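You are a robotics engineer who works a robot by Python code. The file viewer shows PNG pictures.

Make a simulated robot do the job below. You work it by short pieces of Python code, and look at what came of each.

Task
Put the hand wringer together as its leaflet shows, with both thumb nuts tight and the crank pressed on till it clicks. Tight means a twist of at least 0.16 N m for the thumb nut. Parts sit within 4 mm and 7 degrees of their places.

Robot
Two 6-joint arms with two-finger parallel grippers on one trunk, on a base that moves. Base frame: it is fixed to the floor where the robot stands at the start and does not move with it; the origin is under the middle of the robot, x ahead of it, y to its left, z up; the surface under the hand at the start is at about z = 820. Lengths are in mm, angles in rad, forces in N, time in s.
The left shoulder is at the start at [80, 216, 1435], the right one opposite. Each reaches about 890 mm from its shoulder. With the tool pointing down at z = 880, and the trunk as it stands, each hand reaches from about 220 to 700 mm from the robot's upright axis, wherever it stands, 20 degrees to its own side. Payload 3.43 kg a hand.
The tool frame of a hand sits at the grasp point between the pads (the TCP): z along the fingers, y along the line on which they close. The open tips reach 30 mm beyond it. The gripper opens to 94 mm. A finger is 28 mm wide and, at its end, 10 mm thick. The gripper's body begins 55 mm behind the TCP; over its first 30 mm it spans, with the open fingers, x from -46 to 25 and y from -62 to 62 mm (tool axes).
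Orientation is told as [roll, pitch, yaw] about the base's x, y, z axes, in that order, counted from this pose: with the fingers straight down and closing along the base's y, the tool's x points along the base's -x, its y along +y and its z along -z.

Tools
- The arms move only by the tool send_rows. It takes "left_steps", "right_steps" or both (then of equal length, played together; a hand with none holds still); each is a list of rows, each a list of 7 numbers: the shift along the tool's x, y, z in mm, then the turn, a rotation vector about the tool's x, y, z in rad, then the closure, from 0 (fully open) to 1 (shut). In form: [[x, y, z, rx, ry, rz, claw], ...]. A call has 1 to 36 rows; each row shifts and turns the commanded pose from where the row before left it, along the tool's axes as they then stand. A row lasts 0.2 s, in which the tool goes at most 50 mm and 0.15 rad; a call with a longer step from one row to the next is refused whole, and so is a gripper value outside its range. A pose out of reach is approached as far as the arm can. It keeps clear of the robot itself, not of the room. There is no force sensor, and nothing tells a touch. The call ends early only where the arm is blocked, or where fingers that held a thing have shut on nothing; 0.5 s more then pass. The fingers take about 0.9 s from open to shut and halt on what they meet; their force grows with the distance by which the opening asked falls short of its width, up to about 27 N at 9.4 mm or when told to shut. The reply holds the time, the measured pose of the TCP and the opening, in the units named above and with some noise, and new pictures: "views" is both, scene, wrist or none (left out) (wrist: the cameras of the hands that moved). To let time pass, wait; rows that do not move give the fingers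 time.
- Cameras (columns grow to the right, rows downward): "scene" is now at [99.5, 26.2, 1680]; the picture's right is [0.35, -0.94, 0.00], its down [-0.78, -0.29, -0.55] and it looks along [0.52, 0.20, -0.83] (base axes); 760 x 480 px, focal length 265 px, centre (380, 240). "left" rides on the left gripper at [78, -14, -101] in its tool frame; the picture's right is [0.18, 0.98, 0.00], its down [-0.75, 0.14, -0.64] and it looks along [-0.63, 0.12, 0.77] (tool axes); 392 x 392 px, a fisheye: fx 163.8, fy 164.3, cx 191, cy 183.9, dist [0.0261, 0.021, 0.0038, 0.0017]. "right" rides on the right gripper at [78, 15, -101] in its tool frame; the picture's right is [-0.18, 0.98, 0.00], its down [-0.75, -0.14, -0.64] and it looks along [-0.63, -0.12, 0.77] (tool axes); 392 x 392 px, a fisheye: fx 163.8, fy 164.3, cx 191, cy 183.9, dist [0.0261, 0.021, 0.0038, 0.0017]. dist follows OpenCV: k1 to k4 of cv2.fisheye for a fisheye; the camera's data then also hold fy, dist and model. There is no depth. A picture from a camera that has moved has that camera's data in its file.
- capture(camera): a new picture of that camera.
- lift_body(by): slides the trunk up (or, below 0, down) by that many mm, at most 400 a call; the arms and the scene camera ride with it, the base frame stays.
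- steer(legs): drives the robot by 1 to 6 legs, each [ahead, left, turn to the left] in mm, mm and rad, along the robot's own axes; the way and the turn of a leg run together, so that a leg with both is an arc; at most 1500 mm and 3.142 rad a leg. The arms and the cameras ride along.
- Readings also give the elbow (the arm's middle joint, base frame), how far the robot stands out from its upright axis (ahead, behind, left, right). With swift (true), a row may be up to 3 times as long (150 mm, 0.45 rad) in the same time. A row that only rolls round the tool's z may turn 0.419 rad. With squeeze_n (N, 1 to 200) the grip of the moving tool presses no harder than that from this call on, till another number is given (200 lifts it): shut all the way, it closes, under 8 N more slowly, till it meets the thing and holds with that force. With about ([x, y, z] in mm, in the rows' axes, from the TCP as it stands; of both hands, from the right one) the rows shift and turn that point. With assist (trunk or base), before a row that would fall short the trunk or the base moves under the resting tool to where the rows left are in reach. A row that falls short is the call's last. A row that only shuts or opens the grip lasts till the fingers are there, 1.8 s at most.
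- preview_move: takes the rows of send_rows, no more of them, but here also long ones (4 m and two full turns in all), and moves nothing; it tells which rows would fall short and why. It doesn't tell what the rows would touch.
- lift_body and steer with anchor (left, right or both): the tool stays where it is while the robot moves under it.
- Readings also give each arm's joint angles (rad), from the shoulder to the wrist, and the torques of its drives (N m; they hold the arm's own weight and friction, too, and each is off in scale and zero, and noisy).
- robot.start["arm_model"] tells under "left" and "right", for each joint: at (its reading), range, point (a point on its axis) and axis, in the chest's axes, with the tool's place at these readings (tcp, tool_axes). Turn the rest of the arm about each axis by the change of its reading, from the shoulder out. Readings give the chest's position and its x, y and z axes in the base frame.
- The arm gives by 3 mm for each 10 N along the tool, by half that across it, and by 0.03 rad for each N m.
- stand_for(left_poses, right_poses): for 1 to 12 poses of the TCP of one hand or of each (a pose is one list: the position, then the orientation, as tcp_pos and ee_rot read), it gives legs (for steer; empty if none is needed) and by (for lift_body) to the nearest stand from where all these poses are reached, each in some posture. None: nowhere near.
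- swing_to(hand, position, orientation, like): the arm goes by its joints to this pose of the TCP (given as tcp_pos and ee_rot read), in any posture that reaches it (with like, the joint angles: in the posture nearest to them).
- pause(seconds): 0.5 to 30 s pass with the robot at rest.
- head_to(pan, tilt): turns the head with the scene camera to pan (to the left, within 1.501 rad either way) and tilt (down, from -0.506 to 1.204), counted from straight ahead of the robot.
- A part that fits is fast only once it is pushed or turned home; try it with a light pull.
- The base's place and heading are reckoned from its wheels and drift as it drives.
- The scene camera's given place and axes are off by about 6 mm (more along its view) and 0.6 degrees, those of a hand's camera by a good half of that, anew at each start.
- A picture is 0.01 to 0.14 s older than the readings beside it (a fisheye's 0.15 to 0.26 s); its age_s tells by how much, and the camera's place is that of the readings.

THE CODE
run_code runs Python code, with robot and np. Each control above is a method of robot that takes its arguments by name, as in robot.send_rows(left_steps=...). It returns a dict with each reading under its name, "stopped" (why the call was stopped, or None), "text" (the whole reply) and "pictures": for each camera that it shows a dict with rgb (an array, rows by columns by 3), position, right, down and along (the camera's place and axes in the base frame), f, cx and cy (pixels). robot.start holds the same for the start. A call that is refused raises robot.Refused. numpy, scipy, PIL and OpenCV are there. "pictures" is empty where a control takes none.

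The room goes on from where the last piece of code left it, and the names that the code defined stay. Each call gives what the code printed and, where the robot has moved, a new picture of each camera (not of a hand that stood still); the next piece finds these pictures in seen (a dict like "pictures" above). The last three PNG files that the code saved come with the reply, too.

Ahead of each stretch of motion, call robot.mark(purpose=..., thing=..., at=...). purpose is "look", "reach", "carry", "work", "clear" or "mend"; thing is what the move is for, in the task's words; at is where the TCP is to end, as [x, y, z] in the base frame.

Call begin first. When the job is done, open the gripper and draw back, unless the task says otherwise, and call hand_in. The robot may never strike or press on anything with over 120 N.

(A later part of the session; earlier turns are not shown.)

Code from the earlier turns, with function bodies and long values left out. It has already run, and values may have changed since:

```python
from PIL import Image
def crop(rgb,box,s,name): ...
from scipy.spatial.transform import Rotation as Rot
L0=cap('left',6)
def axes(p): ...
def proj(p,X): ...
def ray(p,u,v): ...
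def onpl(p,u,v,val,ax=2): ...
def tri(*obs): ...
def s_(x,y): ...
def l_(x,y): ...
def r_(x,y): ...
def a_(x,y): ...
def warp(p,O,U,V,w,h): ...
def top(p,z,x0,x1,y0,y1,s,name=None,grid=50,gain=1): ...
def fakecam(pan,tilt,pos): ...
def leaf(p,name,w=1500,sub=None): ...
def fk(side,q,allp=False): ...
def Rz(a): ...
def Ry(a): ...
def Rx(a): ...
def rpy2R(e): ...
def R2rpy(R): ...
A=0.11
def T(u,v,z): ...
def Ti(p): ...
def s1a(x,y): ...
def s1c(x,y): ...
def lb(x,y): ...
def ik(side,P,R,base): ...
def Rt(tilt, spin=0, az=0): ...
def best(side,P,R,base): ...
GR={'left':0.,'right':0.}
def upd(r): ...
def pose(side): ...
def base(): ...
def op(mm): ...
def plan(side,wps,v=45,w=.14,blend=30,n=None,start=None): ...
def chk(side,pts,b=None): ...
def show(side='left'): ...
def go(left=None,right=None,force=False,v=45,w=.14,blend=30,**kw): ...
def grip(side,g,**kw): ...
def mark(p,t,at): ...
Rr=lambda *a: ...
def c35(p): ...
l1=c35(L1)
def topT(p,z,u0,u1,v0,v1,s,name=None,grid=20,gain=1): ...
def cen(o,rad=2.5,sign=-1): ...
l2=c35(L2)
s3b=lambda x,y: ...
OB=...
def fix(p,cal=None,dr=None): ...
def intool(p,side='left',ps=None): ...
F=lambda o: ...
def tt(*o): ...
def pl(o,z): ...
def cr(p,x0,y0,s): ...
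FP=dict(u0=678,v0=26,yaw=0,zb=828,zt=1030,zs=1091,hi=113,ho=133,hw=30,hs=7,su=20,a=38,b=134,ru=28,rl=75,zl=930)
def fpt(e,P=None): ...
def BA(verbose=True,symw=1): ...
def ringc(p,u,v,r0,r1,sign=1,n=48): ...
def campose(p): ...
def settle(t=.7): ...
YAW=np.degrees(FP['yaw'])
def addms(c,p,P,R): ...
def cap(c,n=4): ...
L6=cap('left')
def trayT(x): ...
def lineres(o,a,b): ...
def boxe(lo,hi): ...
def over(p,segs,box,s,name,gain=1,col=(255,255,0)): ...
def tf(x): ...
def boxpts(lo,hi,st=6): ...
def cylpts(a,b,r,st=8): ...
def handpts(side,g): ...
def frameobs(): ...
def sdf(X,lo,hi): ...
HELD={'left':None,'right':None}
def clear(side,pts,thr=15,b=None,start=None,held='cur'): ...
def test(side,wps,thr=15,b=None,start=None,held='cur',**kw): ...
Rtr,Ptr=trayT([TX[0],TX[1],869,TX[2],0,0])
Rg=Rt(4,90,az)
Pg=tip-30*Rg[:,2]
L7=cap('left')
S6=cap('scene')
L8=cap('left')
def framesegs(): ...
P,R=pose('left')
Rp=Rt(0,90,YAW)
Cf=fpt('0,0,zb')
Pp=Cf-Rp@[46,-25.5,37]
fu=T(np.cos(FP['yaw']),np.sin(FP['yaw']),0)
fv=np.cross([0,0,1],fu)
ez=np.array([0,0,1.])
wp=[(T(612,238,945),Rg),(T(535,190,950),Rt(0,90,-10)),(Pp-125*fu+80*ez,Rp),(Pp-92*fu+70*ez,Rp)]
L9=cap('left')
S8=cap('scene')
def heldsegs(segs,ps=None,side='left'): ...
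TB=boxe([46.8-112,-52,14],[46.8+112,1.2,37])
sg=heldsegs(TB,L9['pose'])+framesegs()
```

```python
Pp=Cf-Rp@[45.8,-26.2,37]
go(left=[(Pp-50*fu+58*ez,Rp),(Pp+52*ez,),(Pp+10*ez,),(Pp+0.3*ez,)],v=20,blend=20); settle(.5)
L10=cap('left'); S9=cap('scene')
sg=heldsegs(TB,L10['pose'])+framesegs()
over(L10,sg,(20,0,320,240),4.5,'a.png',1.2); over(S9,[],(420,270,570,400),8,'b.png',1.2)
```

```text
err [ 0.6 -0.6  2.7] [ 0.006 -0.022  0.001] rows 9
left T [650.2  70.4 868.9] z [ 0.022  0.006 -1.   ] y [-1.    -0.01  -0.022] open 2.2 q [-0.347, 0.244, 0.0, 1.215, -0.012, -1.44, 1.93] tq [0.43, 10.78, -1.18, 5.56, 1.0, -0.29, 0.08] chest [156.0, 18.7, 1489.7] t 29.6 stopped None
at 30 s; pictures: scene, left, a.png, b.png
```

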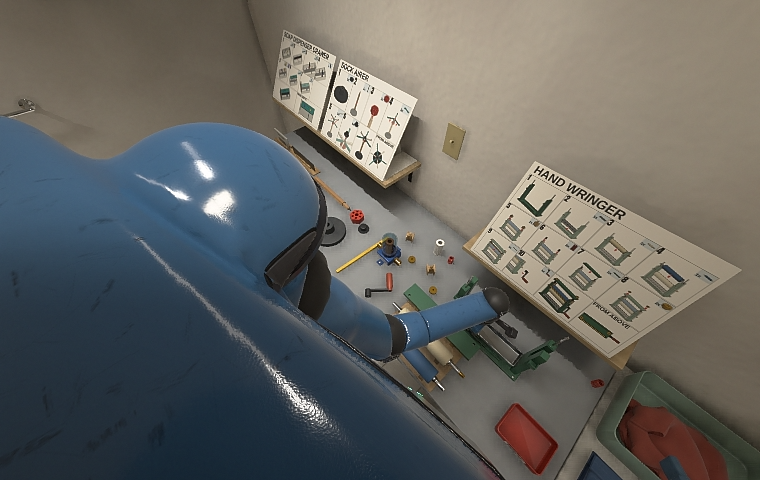

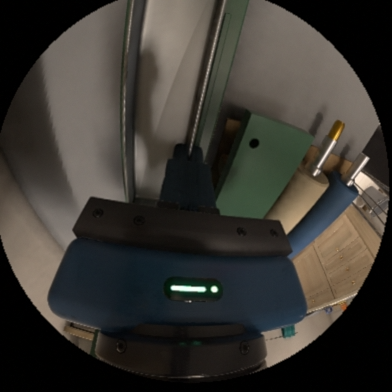

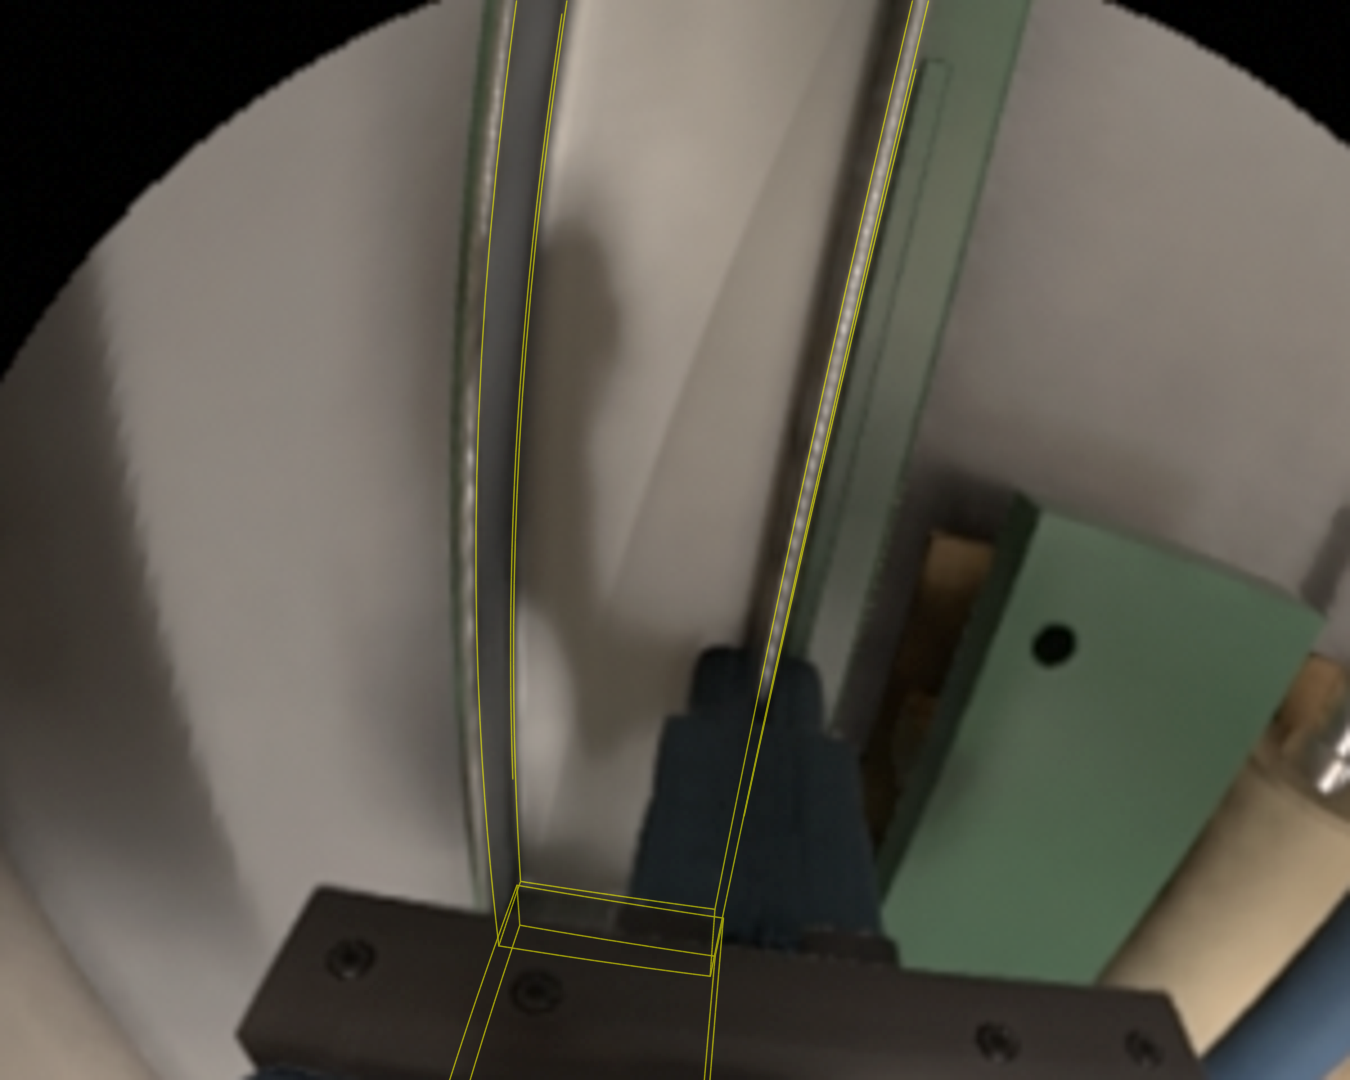

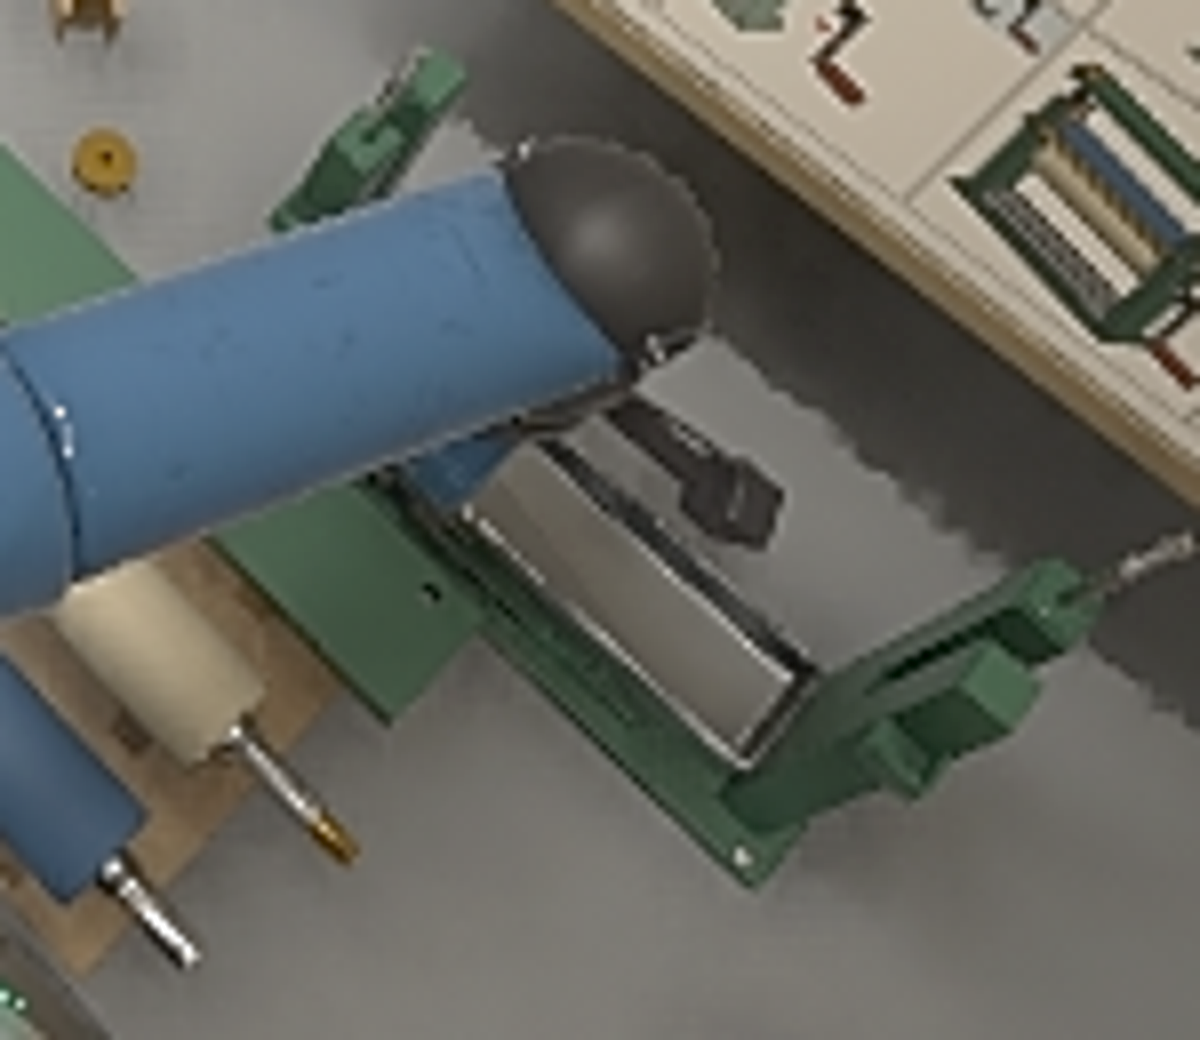

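```python
def rel(side,ds,rots=None,g=None,**kw):
    P,R=pose(side); rows=[]
    for i,d in enumerate(ds):
        w=np.zeros(3) if rots is None else R.T@np.array(rots[i],float)
        if g is not None: GR[side]=g[i] if isinstance(g,(list,tuple)) else g
        rows.append([*(R.T@np.array(d,float)).tolist(),*w.tolist(),GR[side]]); R=R@Rot.from_rotvec(w).as_matrix()
    r=upd(robot.send_rows(**{side+'_steps':rows},**kw)); show(side); return r
mark('work','drip tray',Pp-2*fu)
rel('left',[-1*fu+1*ez,-1*fu,-1*ez]); settle(.5); show()
L10=cap('left'); over(L10,[],(100,0,280,200),6,'a.png',1.3)
```

```text
left T [649.6  70.3 868.9] z [ 0.023  0.006 -1.   ] y [-1.    -0.013 -0.023] open 2.4 q [-0.347, 0.237, 0.0, 1.225, -0.012, -1.443, 1.93] tq [-0.23, 9.06, -0.82, 4.61, 1.0, -0.64, 0.11] chest [156.5, 18.7, 1489.3] t 30.7 stopped None
left T [649.1  71.  869.7] z [ 0.023  0.006 -1.   ] y [-1.    -0.013 -0.023] open 2.4 q [-0.349, 0.237, 0.0, 1.223, -0.012, -1.442, 1.932] tq [-0.59, 9.57, -0.87, 4.94, 1.02, -0.59, 0.06] chest [156.2, 19.1, 1489.3] t 31.2 stopped None
at 31 s; pictures: scene, a.png
```

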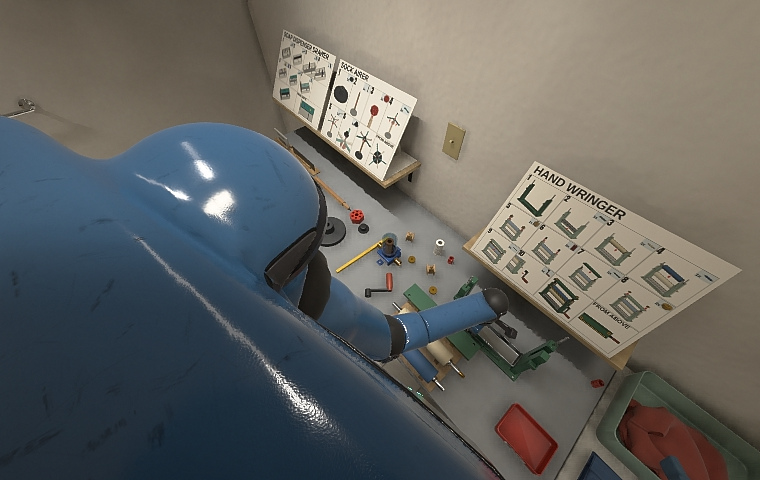

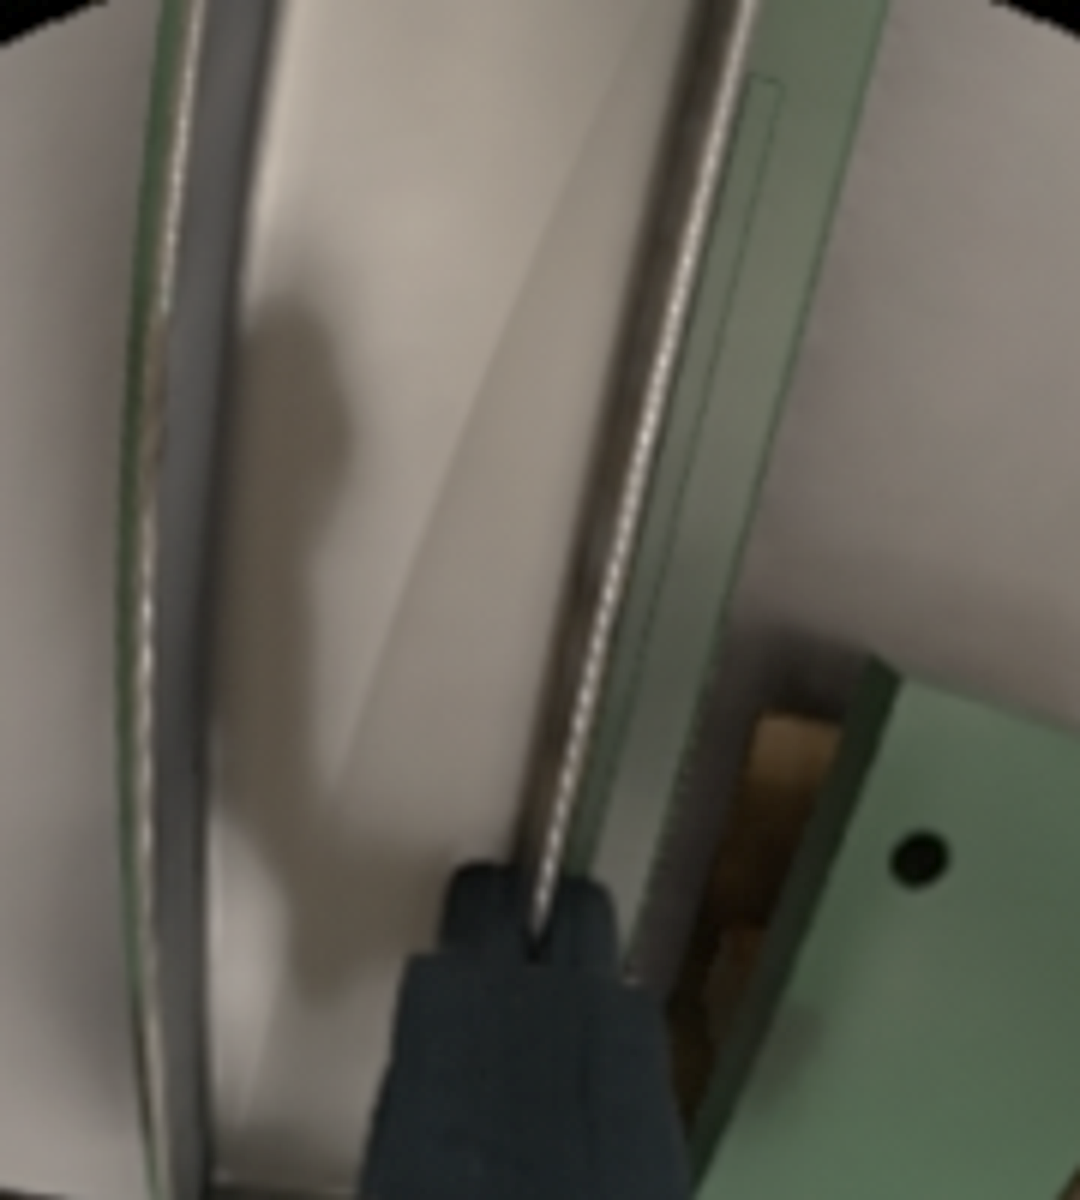

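```python
q=intool(L10); c=cr(L10,100,0,6)
for n,uv,z in [('rail in',(752,73),36),('rail out',(781,81),36),('rail out2',(610,770),36),('rim out',(757,0),16),('rim out2',(565,850),16),('rim in',(545,850),16),('far rim out',(135,700),16),('far rim out',(178,0),16),('far floor',(215,700),34.5),('base near',(885,0),39),('base far',(115,700),41)]:
    X=onpl(q,*c(*uv)[1:],z); print(n,X.round(1),Ti(L10['pose'][1]@X+L10['pose'][0]).round(1))
o=cen((L10,253,143),7); print(tt(o,cen((L6,167,102.5),4),OB['holeR'][1],OB['holeR'][3]))
R5=cap('right'); over(R5,heldsegs(TB)+framesegs(),(220,0,320,60),12,'a.png',1.3)
S9=cap('scene'); over(S9,heldsegs(boxe([45.8-111,-54.4,15],[45.8+111,1.2,37]))+framesegs(),(470,320,540,390),16,'b.png',1.2)
```

```text
rail in [125.2   4.8  36. ] [646.6 -55.4 833.4]
rail out [125.3   8.4  36. ] [643.1 -55.4 833.3]
rail out2 [29.9  7.7 36. ] [642.7  40.  833.8]
rim out [126.1   1.3  16. ] [649.7 -56.3 853.5]
rim out2 [25.   1.6 16. ] [648.2  44.8 853.9]
rim in [24.5 -0.9 16. ] [650.7  45.3 854. ]
far rim out [ 37.5 -55.4  16. ] [705.3  32.9 855.2]
far rim out [117.5 -56.   16. ] [706.9 -47.  854.8]
far floor [ 32.2 -50.2  34.5] [700.5  38.2 836.6]
base near [140.5  18.7  39. ] [633.  -70.7 830. ]
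base far [ 28.5 -68.2  41. ] [718.6  42.2 830.5]
(array([609.2,  29. , 869.3]), [0.0, 0.9, 0.8, 0.5])
at 31 s; pictures: a.png, b.png
```

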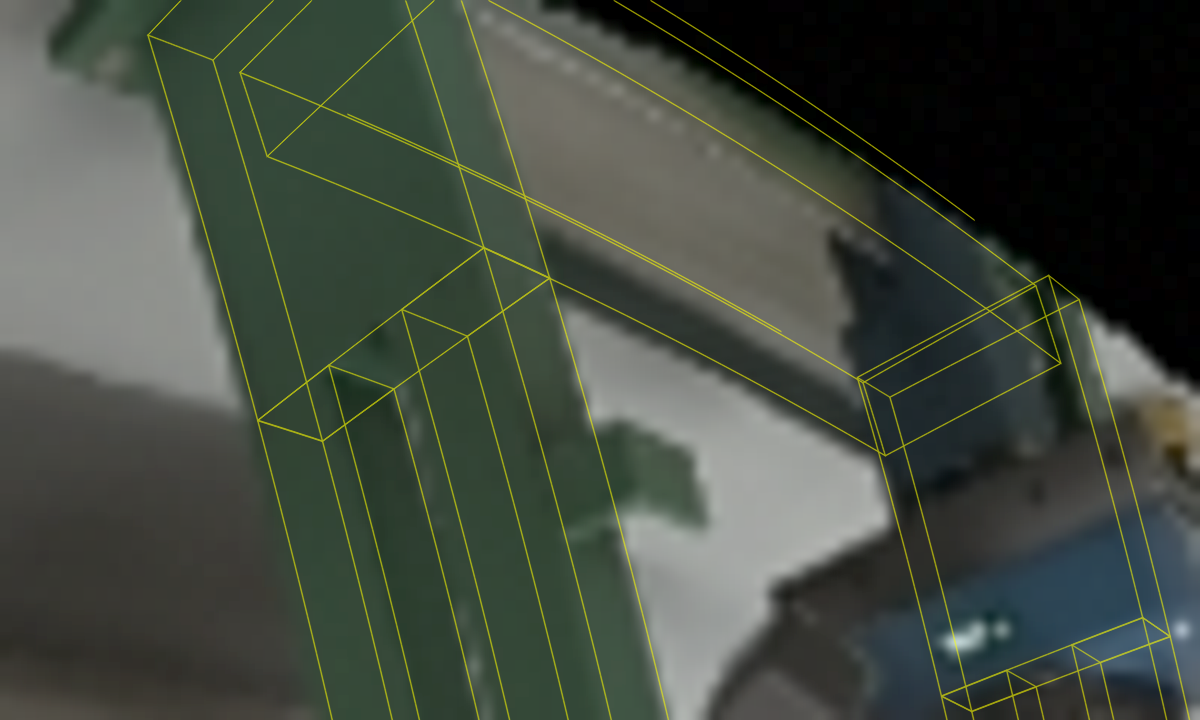

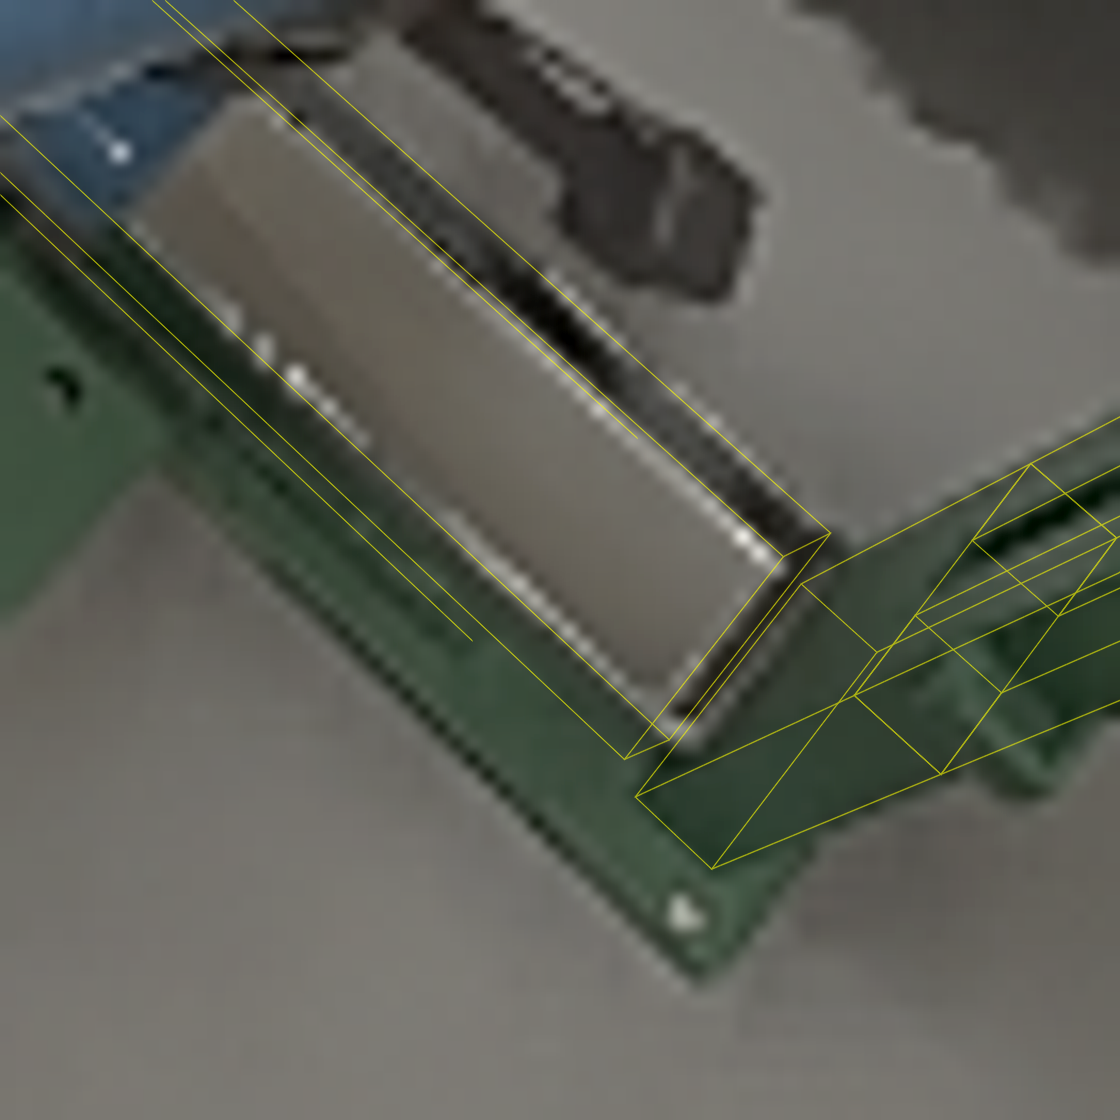

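```python
rel('left',[6*ez,-.5*fu+.7*fv,-3*ez,-3*ez],rots=[[0,0,0],[0,0,-.003],[0,0,0],[0,0,0]]); settle(.5); show()
L10=cap('left'); over(L10,[],(100,0,280,200),6,'a.png',1.3)
```

```text
left T [647.9  72.1 866.3] z [ 0.007 -0.001 -1.   ] y [-1.    -0.012 -0.007] open 2.6 q [-0.342, 0.241, 0.0, 1.211, -0.002, -1.447, 1.925] tq [0.12, 11.76, -0.99, 6.78, 0.49, -0.56, 0.01] chest [157.2, 17.6, 1491.1] t 32.3 stopped None
left T [647.9  72.1 866.3] z [ 0.007 -0.001 -1.   ] y [-1.    -0.012 -0.007] open 2.6 q [-0.342, 0.241, 0.0, 1.211, -0.002, -1.447, 1.925] tq [-0.17, 10.94, -1.23, 6.69, 0.32, -0.63, 0.02] chest [157.1, 17.5, 1491.0] t 32.8 stopped None
at 33 s; pictures: scene, left, a.png
```

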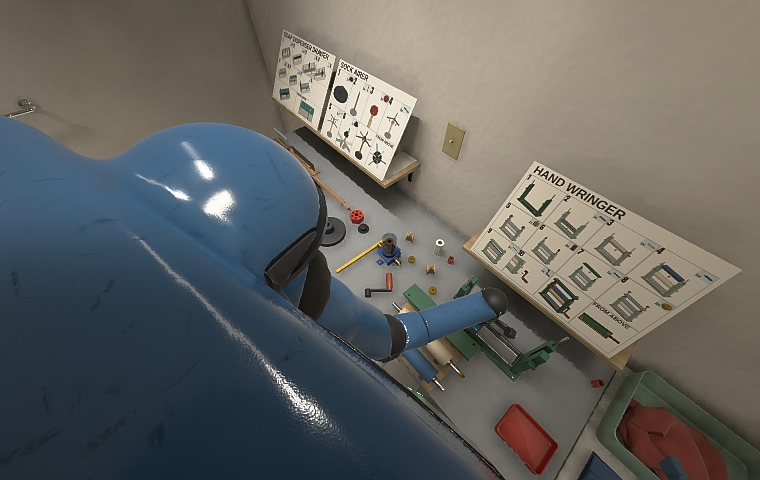

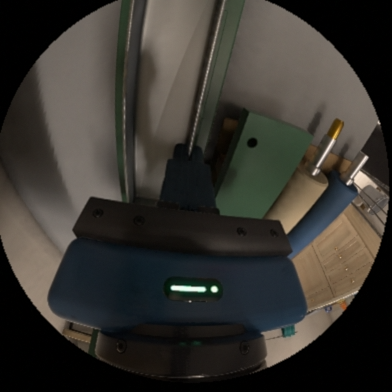

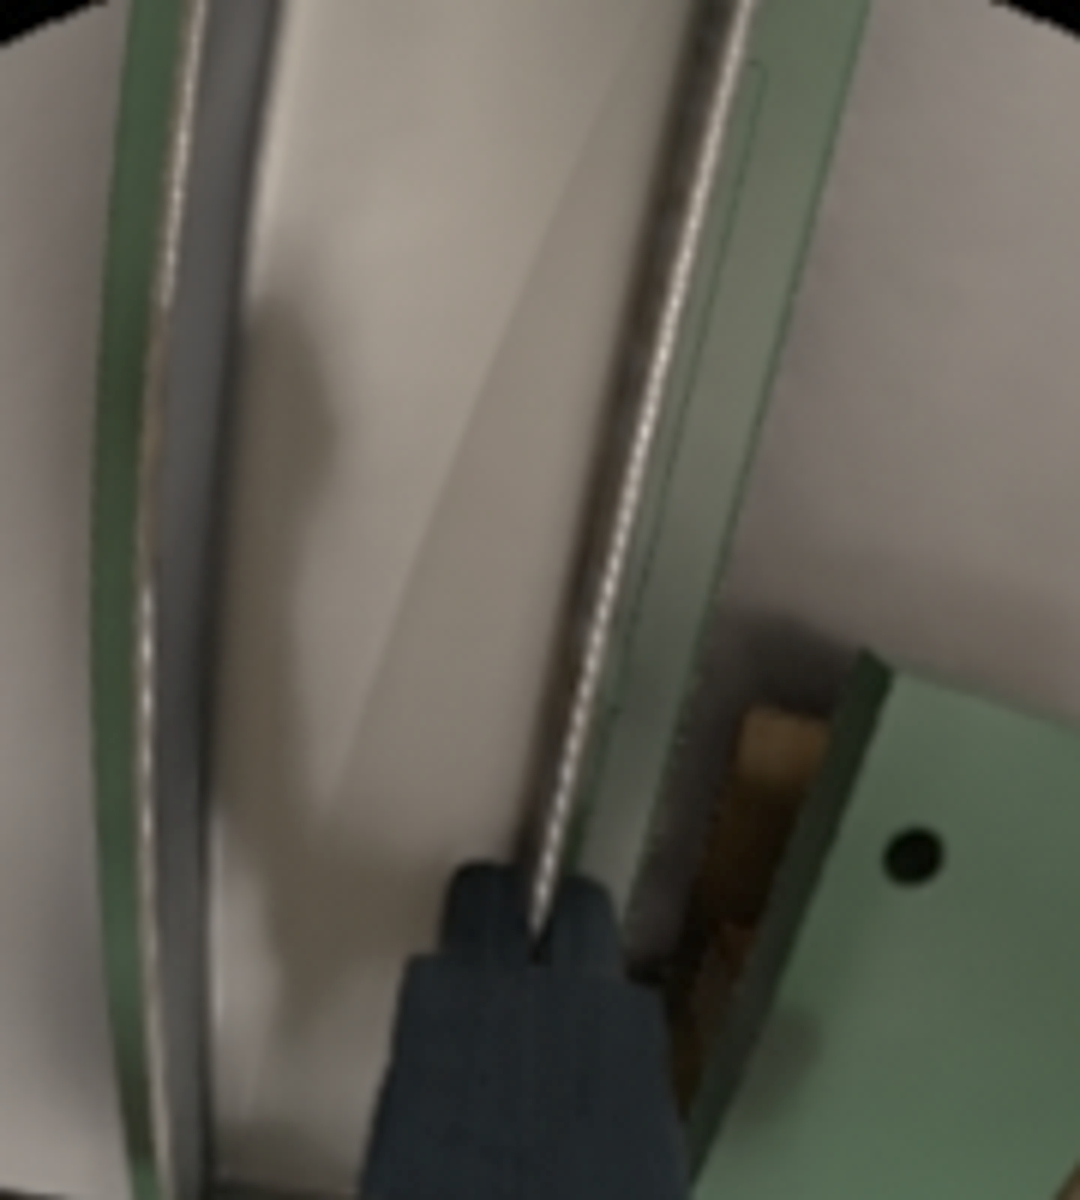

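```python
l9=cr(L9,20,0,4.5); l7=cr(L7,40,0,4.5); l8=cr(L8,40,0,4.5); l6=c35(L6)
print('gold tip',tt(l9(984,345),l6(850,312),(L10,339.5,122),r_(869,333)))
print('gold start',tt(l9(968,414),l6(840,359),(L10,332,139.5),r_(906,329)))
print('blue R tip',tt(l9(1194,497),l6(996,418),r_(886,187)))
print('cream L tip',tt(l7(1095,655),l8(1146,718),l_(566,300),l1(984,386),l2(1282,423)))
print('blue L tip',tt(l7(1283,579),l_(573,149),l1(1090,418)))
im=[topT(fix(p),855,400,560,-30,320,4,None,20,1.2) for p in (L6,L9)]; Image.fromarray(np.vstack(im)).save('a.png')
im=[topT(fix(p),855,400,560,-30,320,4,None,20,1.2) for p in (L7,L0)]; Image.fromarray(np.vstack(im)).save('b.png')
```

```text
gold tip (array([518.2, -10.3, 845.5]), [0.5, 1.2, 1.4, 0.6])
gold start (array([517.8,   8. , 848.6]), [1.0, 0.7, 1.2, 0.6])
blue R tip (array([447.9,   8.1, 844. ]), [1.5, 1.4, 0.7])
cream L tip (array([514.8, 298.7, 848.2]), [2.2, 2.0, 1.3, 1.3, 2.3])
blue L tip (array([443.9, 298.2, 844.9]), [0.5, 1.6, 1.9])
at 33 s; pictures: a.png, b.png
```

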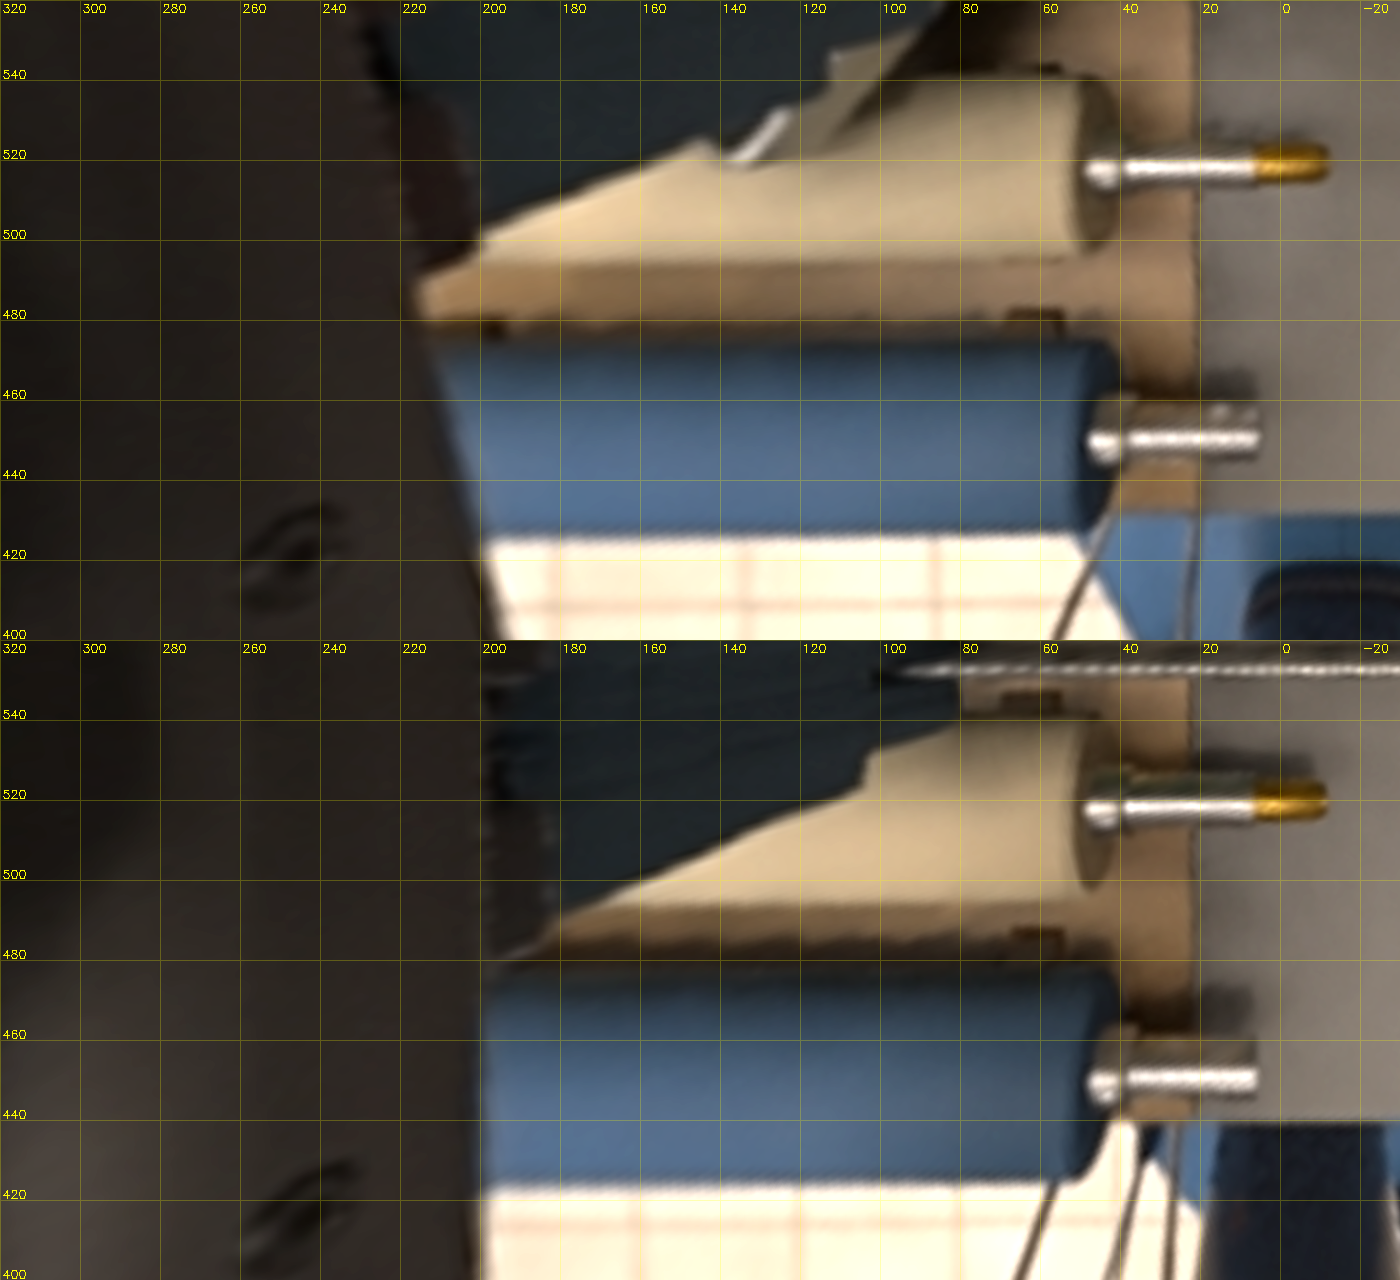

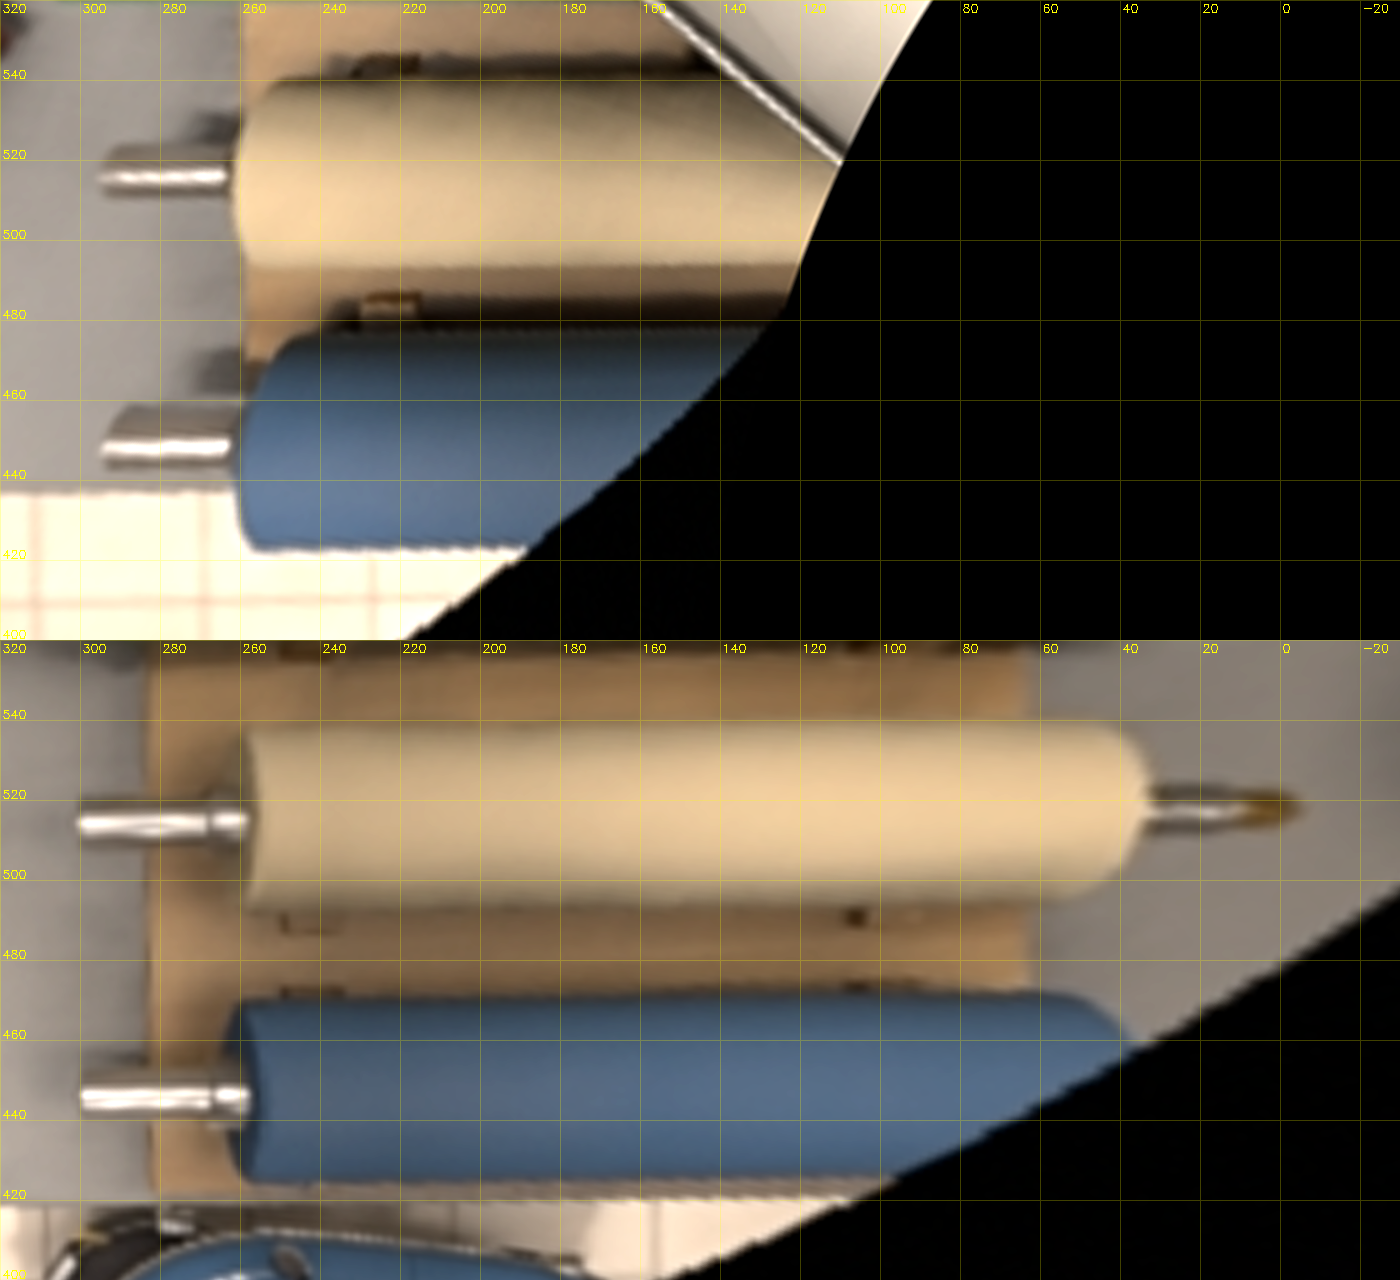

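```python
HELD['left']=None
Rg=Rt(15,90,YAW); Cc=T(516.7,152.0,849); Pg=Cc-23*Rg[:,2]
P,R=pose('left')
wp=[(P+50*ez,Rp,op(20)),(T(600,75,945),Rt(6,90,YAW),op(45)),(Pg-52*Rg[:,2],Rg,op(54))]
GR['left']=op(14); test('left',wp+[(Pg,)],thr=12); GR['left']=1
mark('clear','drip tray',P+50*ez); grip('left',op(14))
mark('reach','cream roller',Pg); go(left=wp); settle(); L11=cap('left'); S10=cap('scene')
def cylsegs(c,d,r,t0,t1,eye=None):
    d=np.array(d,float); e=np.cross(d,[.1,.2,1] if abs(d[2])<.9 else [1,0,0]); e/=np.linalg.norm(e); f=np.cross(d,e); an=np.linspace(0,2*np.pi,49)
    s=[np.array([c+d*t+r*(np.cos(a)*e+np.sin(a)*f) for a in an]) for t in (t0,t1)]
    if eye is not None:
        w=eye-c; w=w-d*(w@d); D=np.linalg.norm(w); w/=D; n=np.cross(d,w)
        if D>r:
            for g in (1,-1): o=r*(w*r/D+g*n*np.sqrt(1-(r/D)**2)); s.append((c+o+d*t0,c+o+d*t1))
    return s
def rollsegs(c,d,p,gold=True):
    e=fix(p)['position']; return cylsegs(c,d,23.3,-105,105,e)+cylsegs(c,d,8,-114.7,114.7)+cylsegs(c,d,6.2,-145,145,e)+(cylsegs(c,d,4.7,-163,-145,e) if gold else [])
over(L11,rollsegs(T(516.7,152.8,849),fv,L11)+rollsegs(T(447.6,152.8,849),fv,L11,False),(50,0,350,240),4.5,'a.png',1.2)
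over(S10,[(Cf+Rz(A+FP['yaw'])@a,Cf+Rz(A+FP['yaw'])@b) for a,b in boxe([-28,-112,0],[28,112,22])],(440,290,550,390),11,'b.png',1.2)
```

```text
reach (0.372, 2, 8) clear {('fingers', 'beam'): (2.0, 1), ('body', 'pocketL'): (10.3, 3), ('body', 'prongNL'): (9.1, 3), ('fingers', 'cream'): (-5.6, 7), ('fingers', 'blue'): (-1.2, 7)}
left T [644.7  70.8 866. ] z [ 0.006 -0.001 -1.   ] y [-1.    -0.012 -0.006] open 14.4 q [-0.344, 0.237, 0.0, 1.21, -0.002, -1.443, 1.925] tq [0.69, 13.85, -0.86, 7.7, 0.26, 0.0, 0.09] chest [156.6, 18.4, 1491.4] t 33.7 stopped None
err [2.4 0.9 2.6] [-0.006  0.004 -0.007] rows 7
left T [499.7 152.7 924. ] z [ 0.255 -0.005 -0.967] y [-0.967 -0.004 -0.255] open 53.0 q [-0.291, -0.382, 0.0, 2.012, -0.07, -1.381, 1.869] tq [0.43, 2.66, -1.05, 8.04, 0.0, 0.19, 0.09] chest [156.2, 18.4, 1491.4] t 35.5 stopped None
at 36 s; pictures: scene, left, a.png, b.png
```

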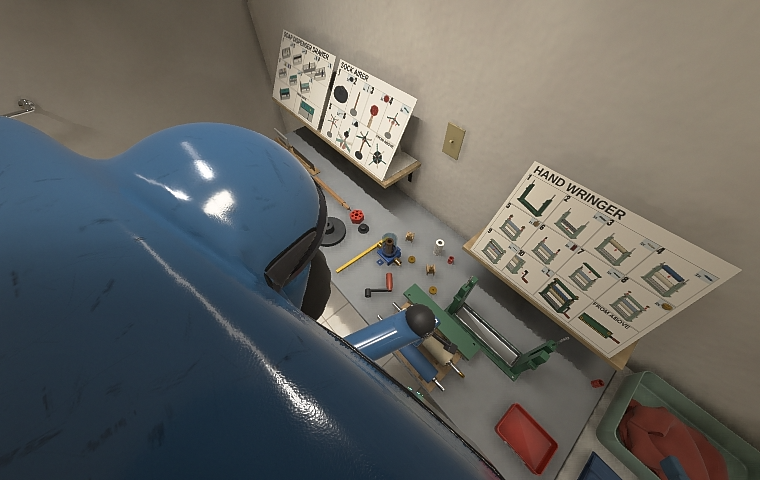

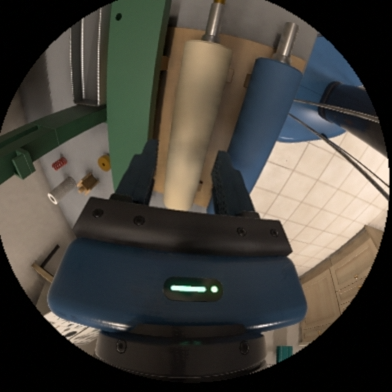

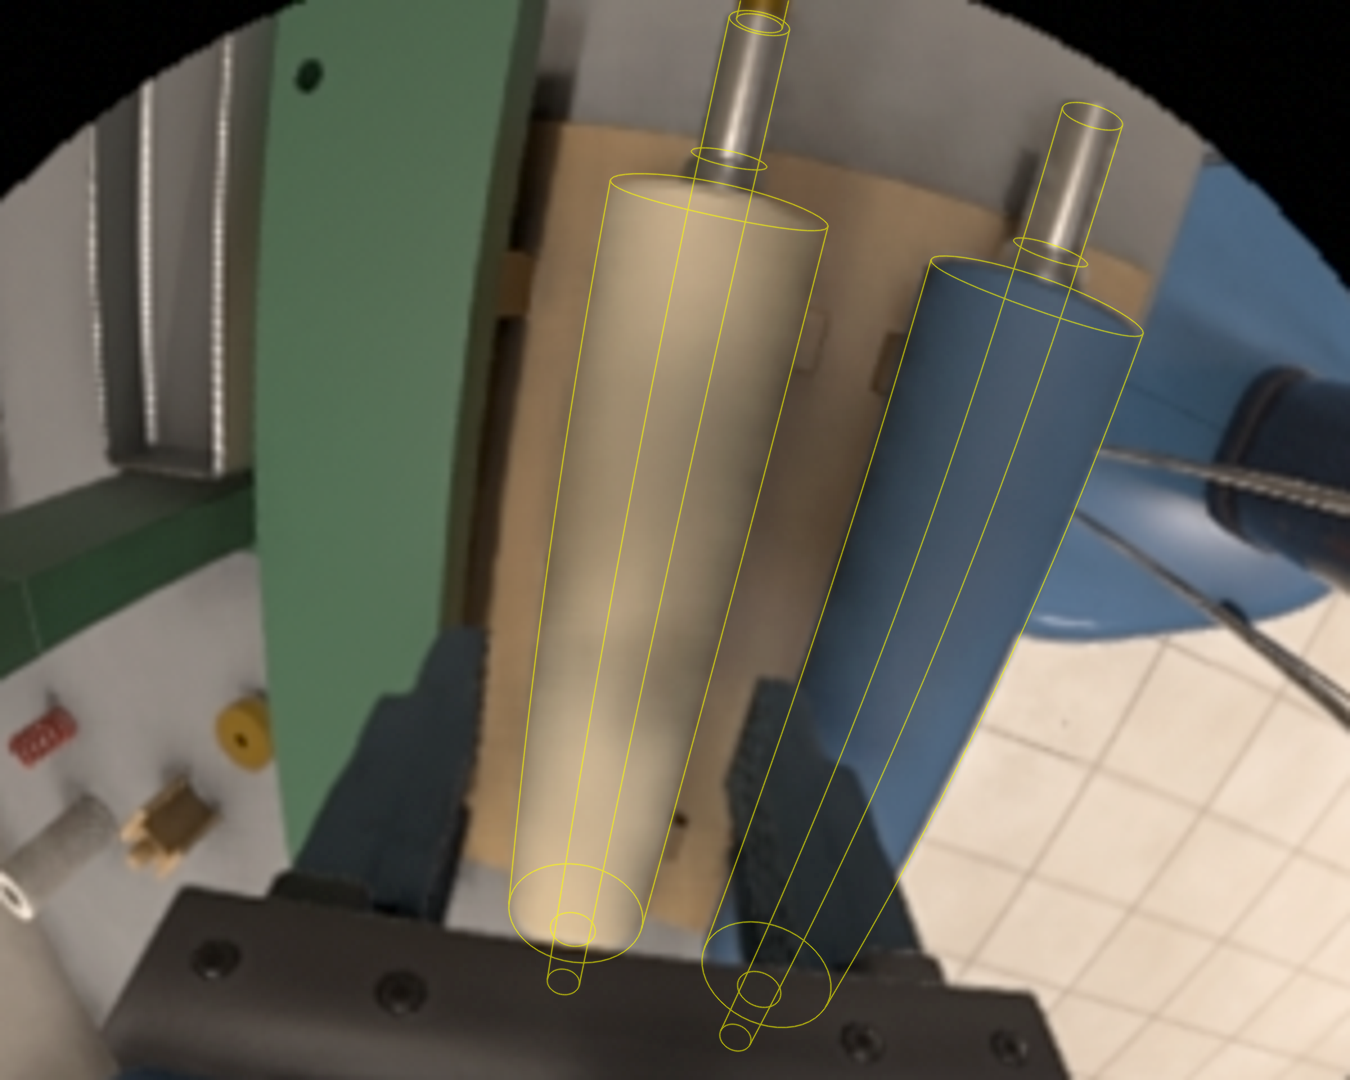

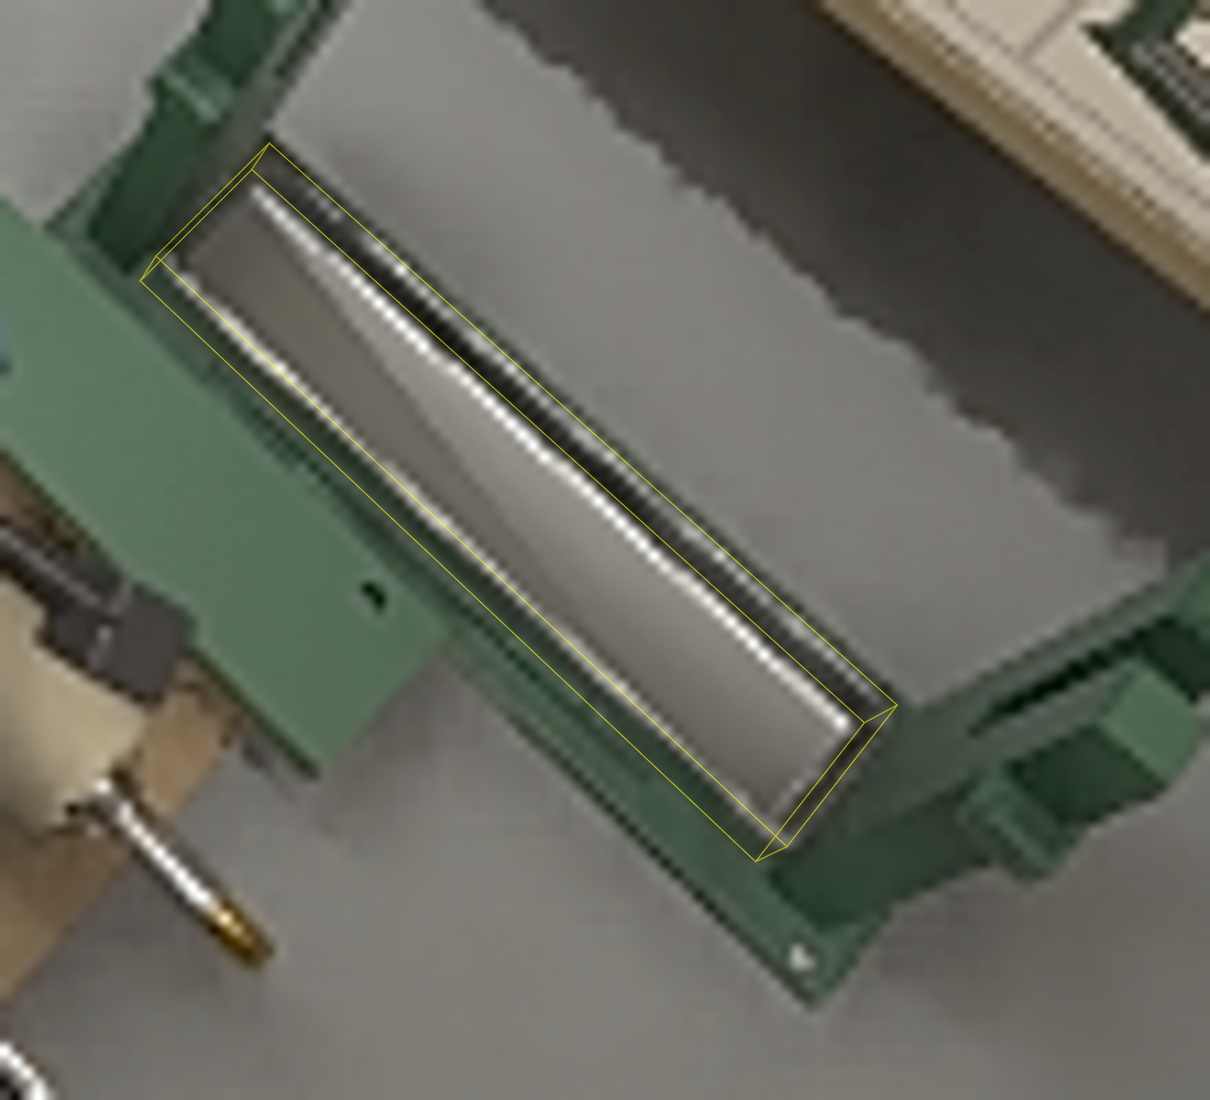

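```python
Pg=Cc-22*Rg[:,2]
go(left=[(Pg,Rg)],v=20); 
P,R=pose('left')
if np.linalg.norm(P-Pg)<3: grip('left',1)
L12=cap('left')
over(L12,rollsegs(T(516.7,152.8,849),fv,L12)+rollsegs(T(447.6,152.8,849),fv,L12,False),(50,0,350,240),4.5,'a.png',1.2)
```

```text
err [-1.1 -0.2 -1.5] [ 0.003 -0.     0.002] rows 4
left T [509.9 151.7 868.8] z [ 0.259  0.006 -0.966] y [-0.966 -0.01  -0.259] open 53.0 q [-0.288, -0.335, 0.0, 1.805, -0.084, -1.22, 1.89] tq [0.51, 2.74, -1.14, 7.87, 0.1, 0.36, 0.09] chest [156.7, 18.4, 1491.4] t 37.4 stopped None
left T [509.9 151.7 869.2] z [ 0.259  0.006 -0.966] y [-0.966 -0.01  -0.259] open 47.6 q [-0.288, -0.335, 0.0, 1.805, -0.084, -1.222, 1.888] tq [0.7, 2.86, -0.93, 7.78, 0.08, 0.28, 0.06] chest [156.6, 18.4, 1491.4] t 38.5 stopped None
at 39 s; pictures: scene, left, a.png
```

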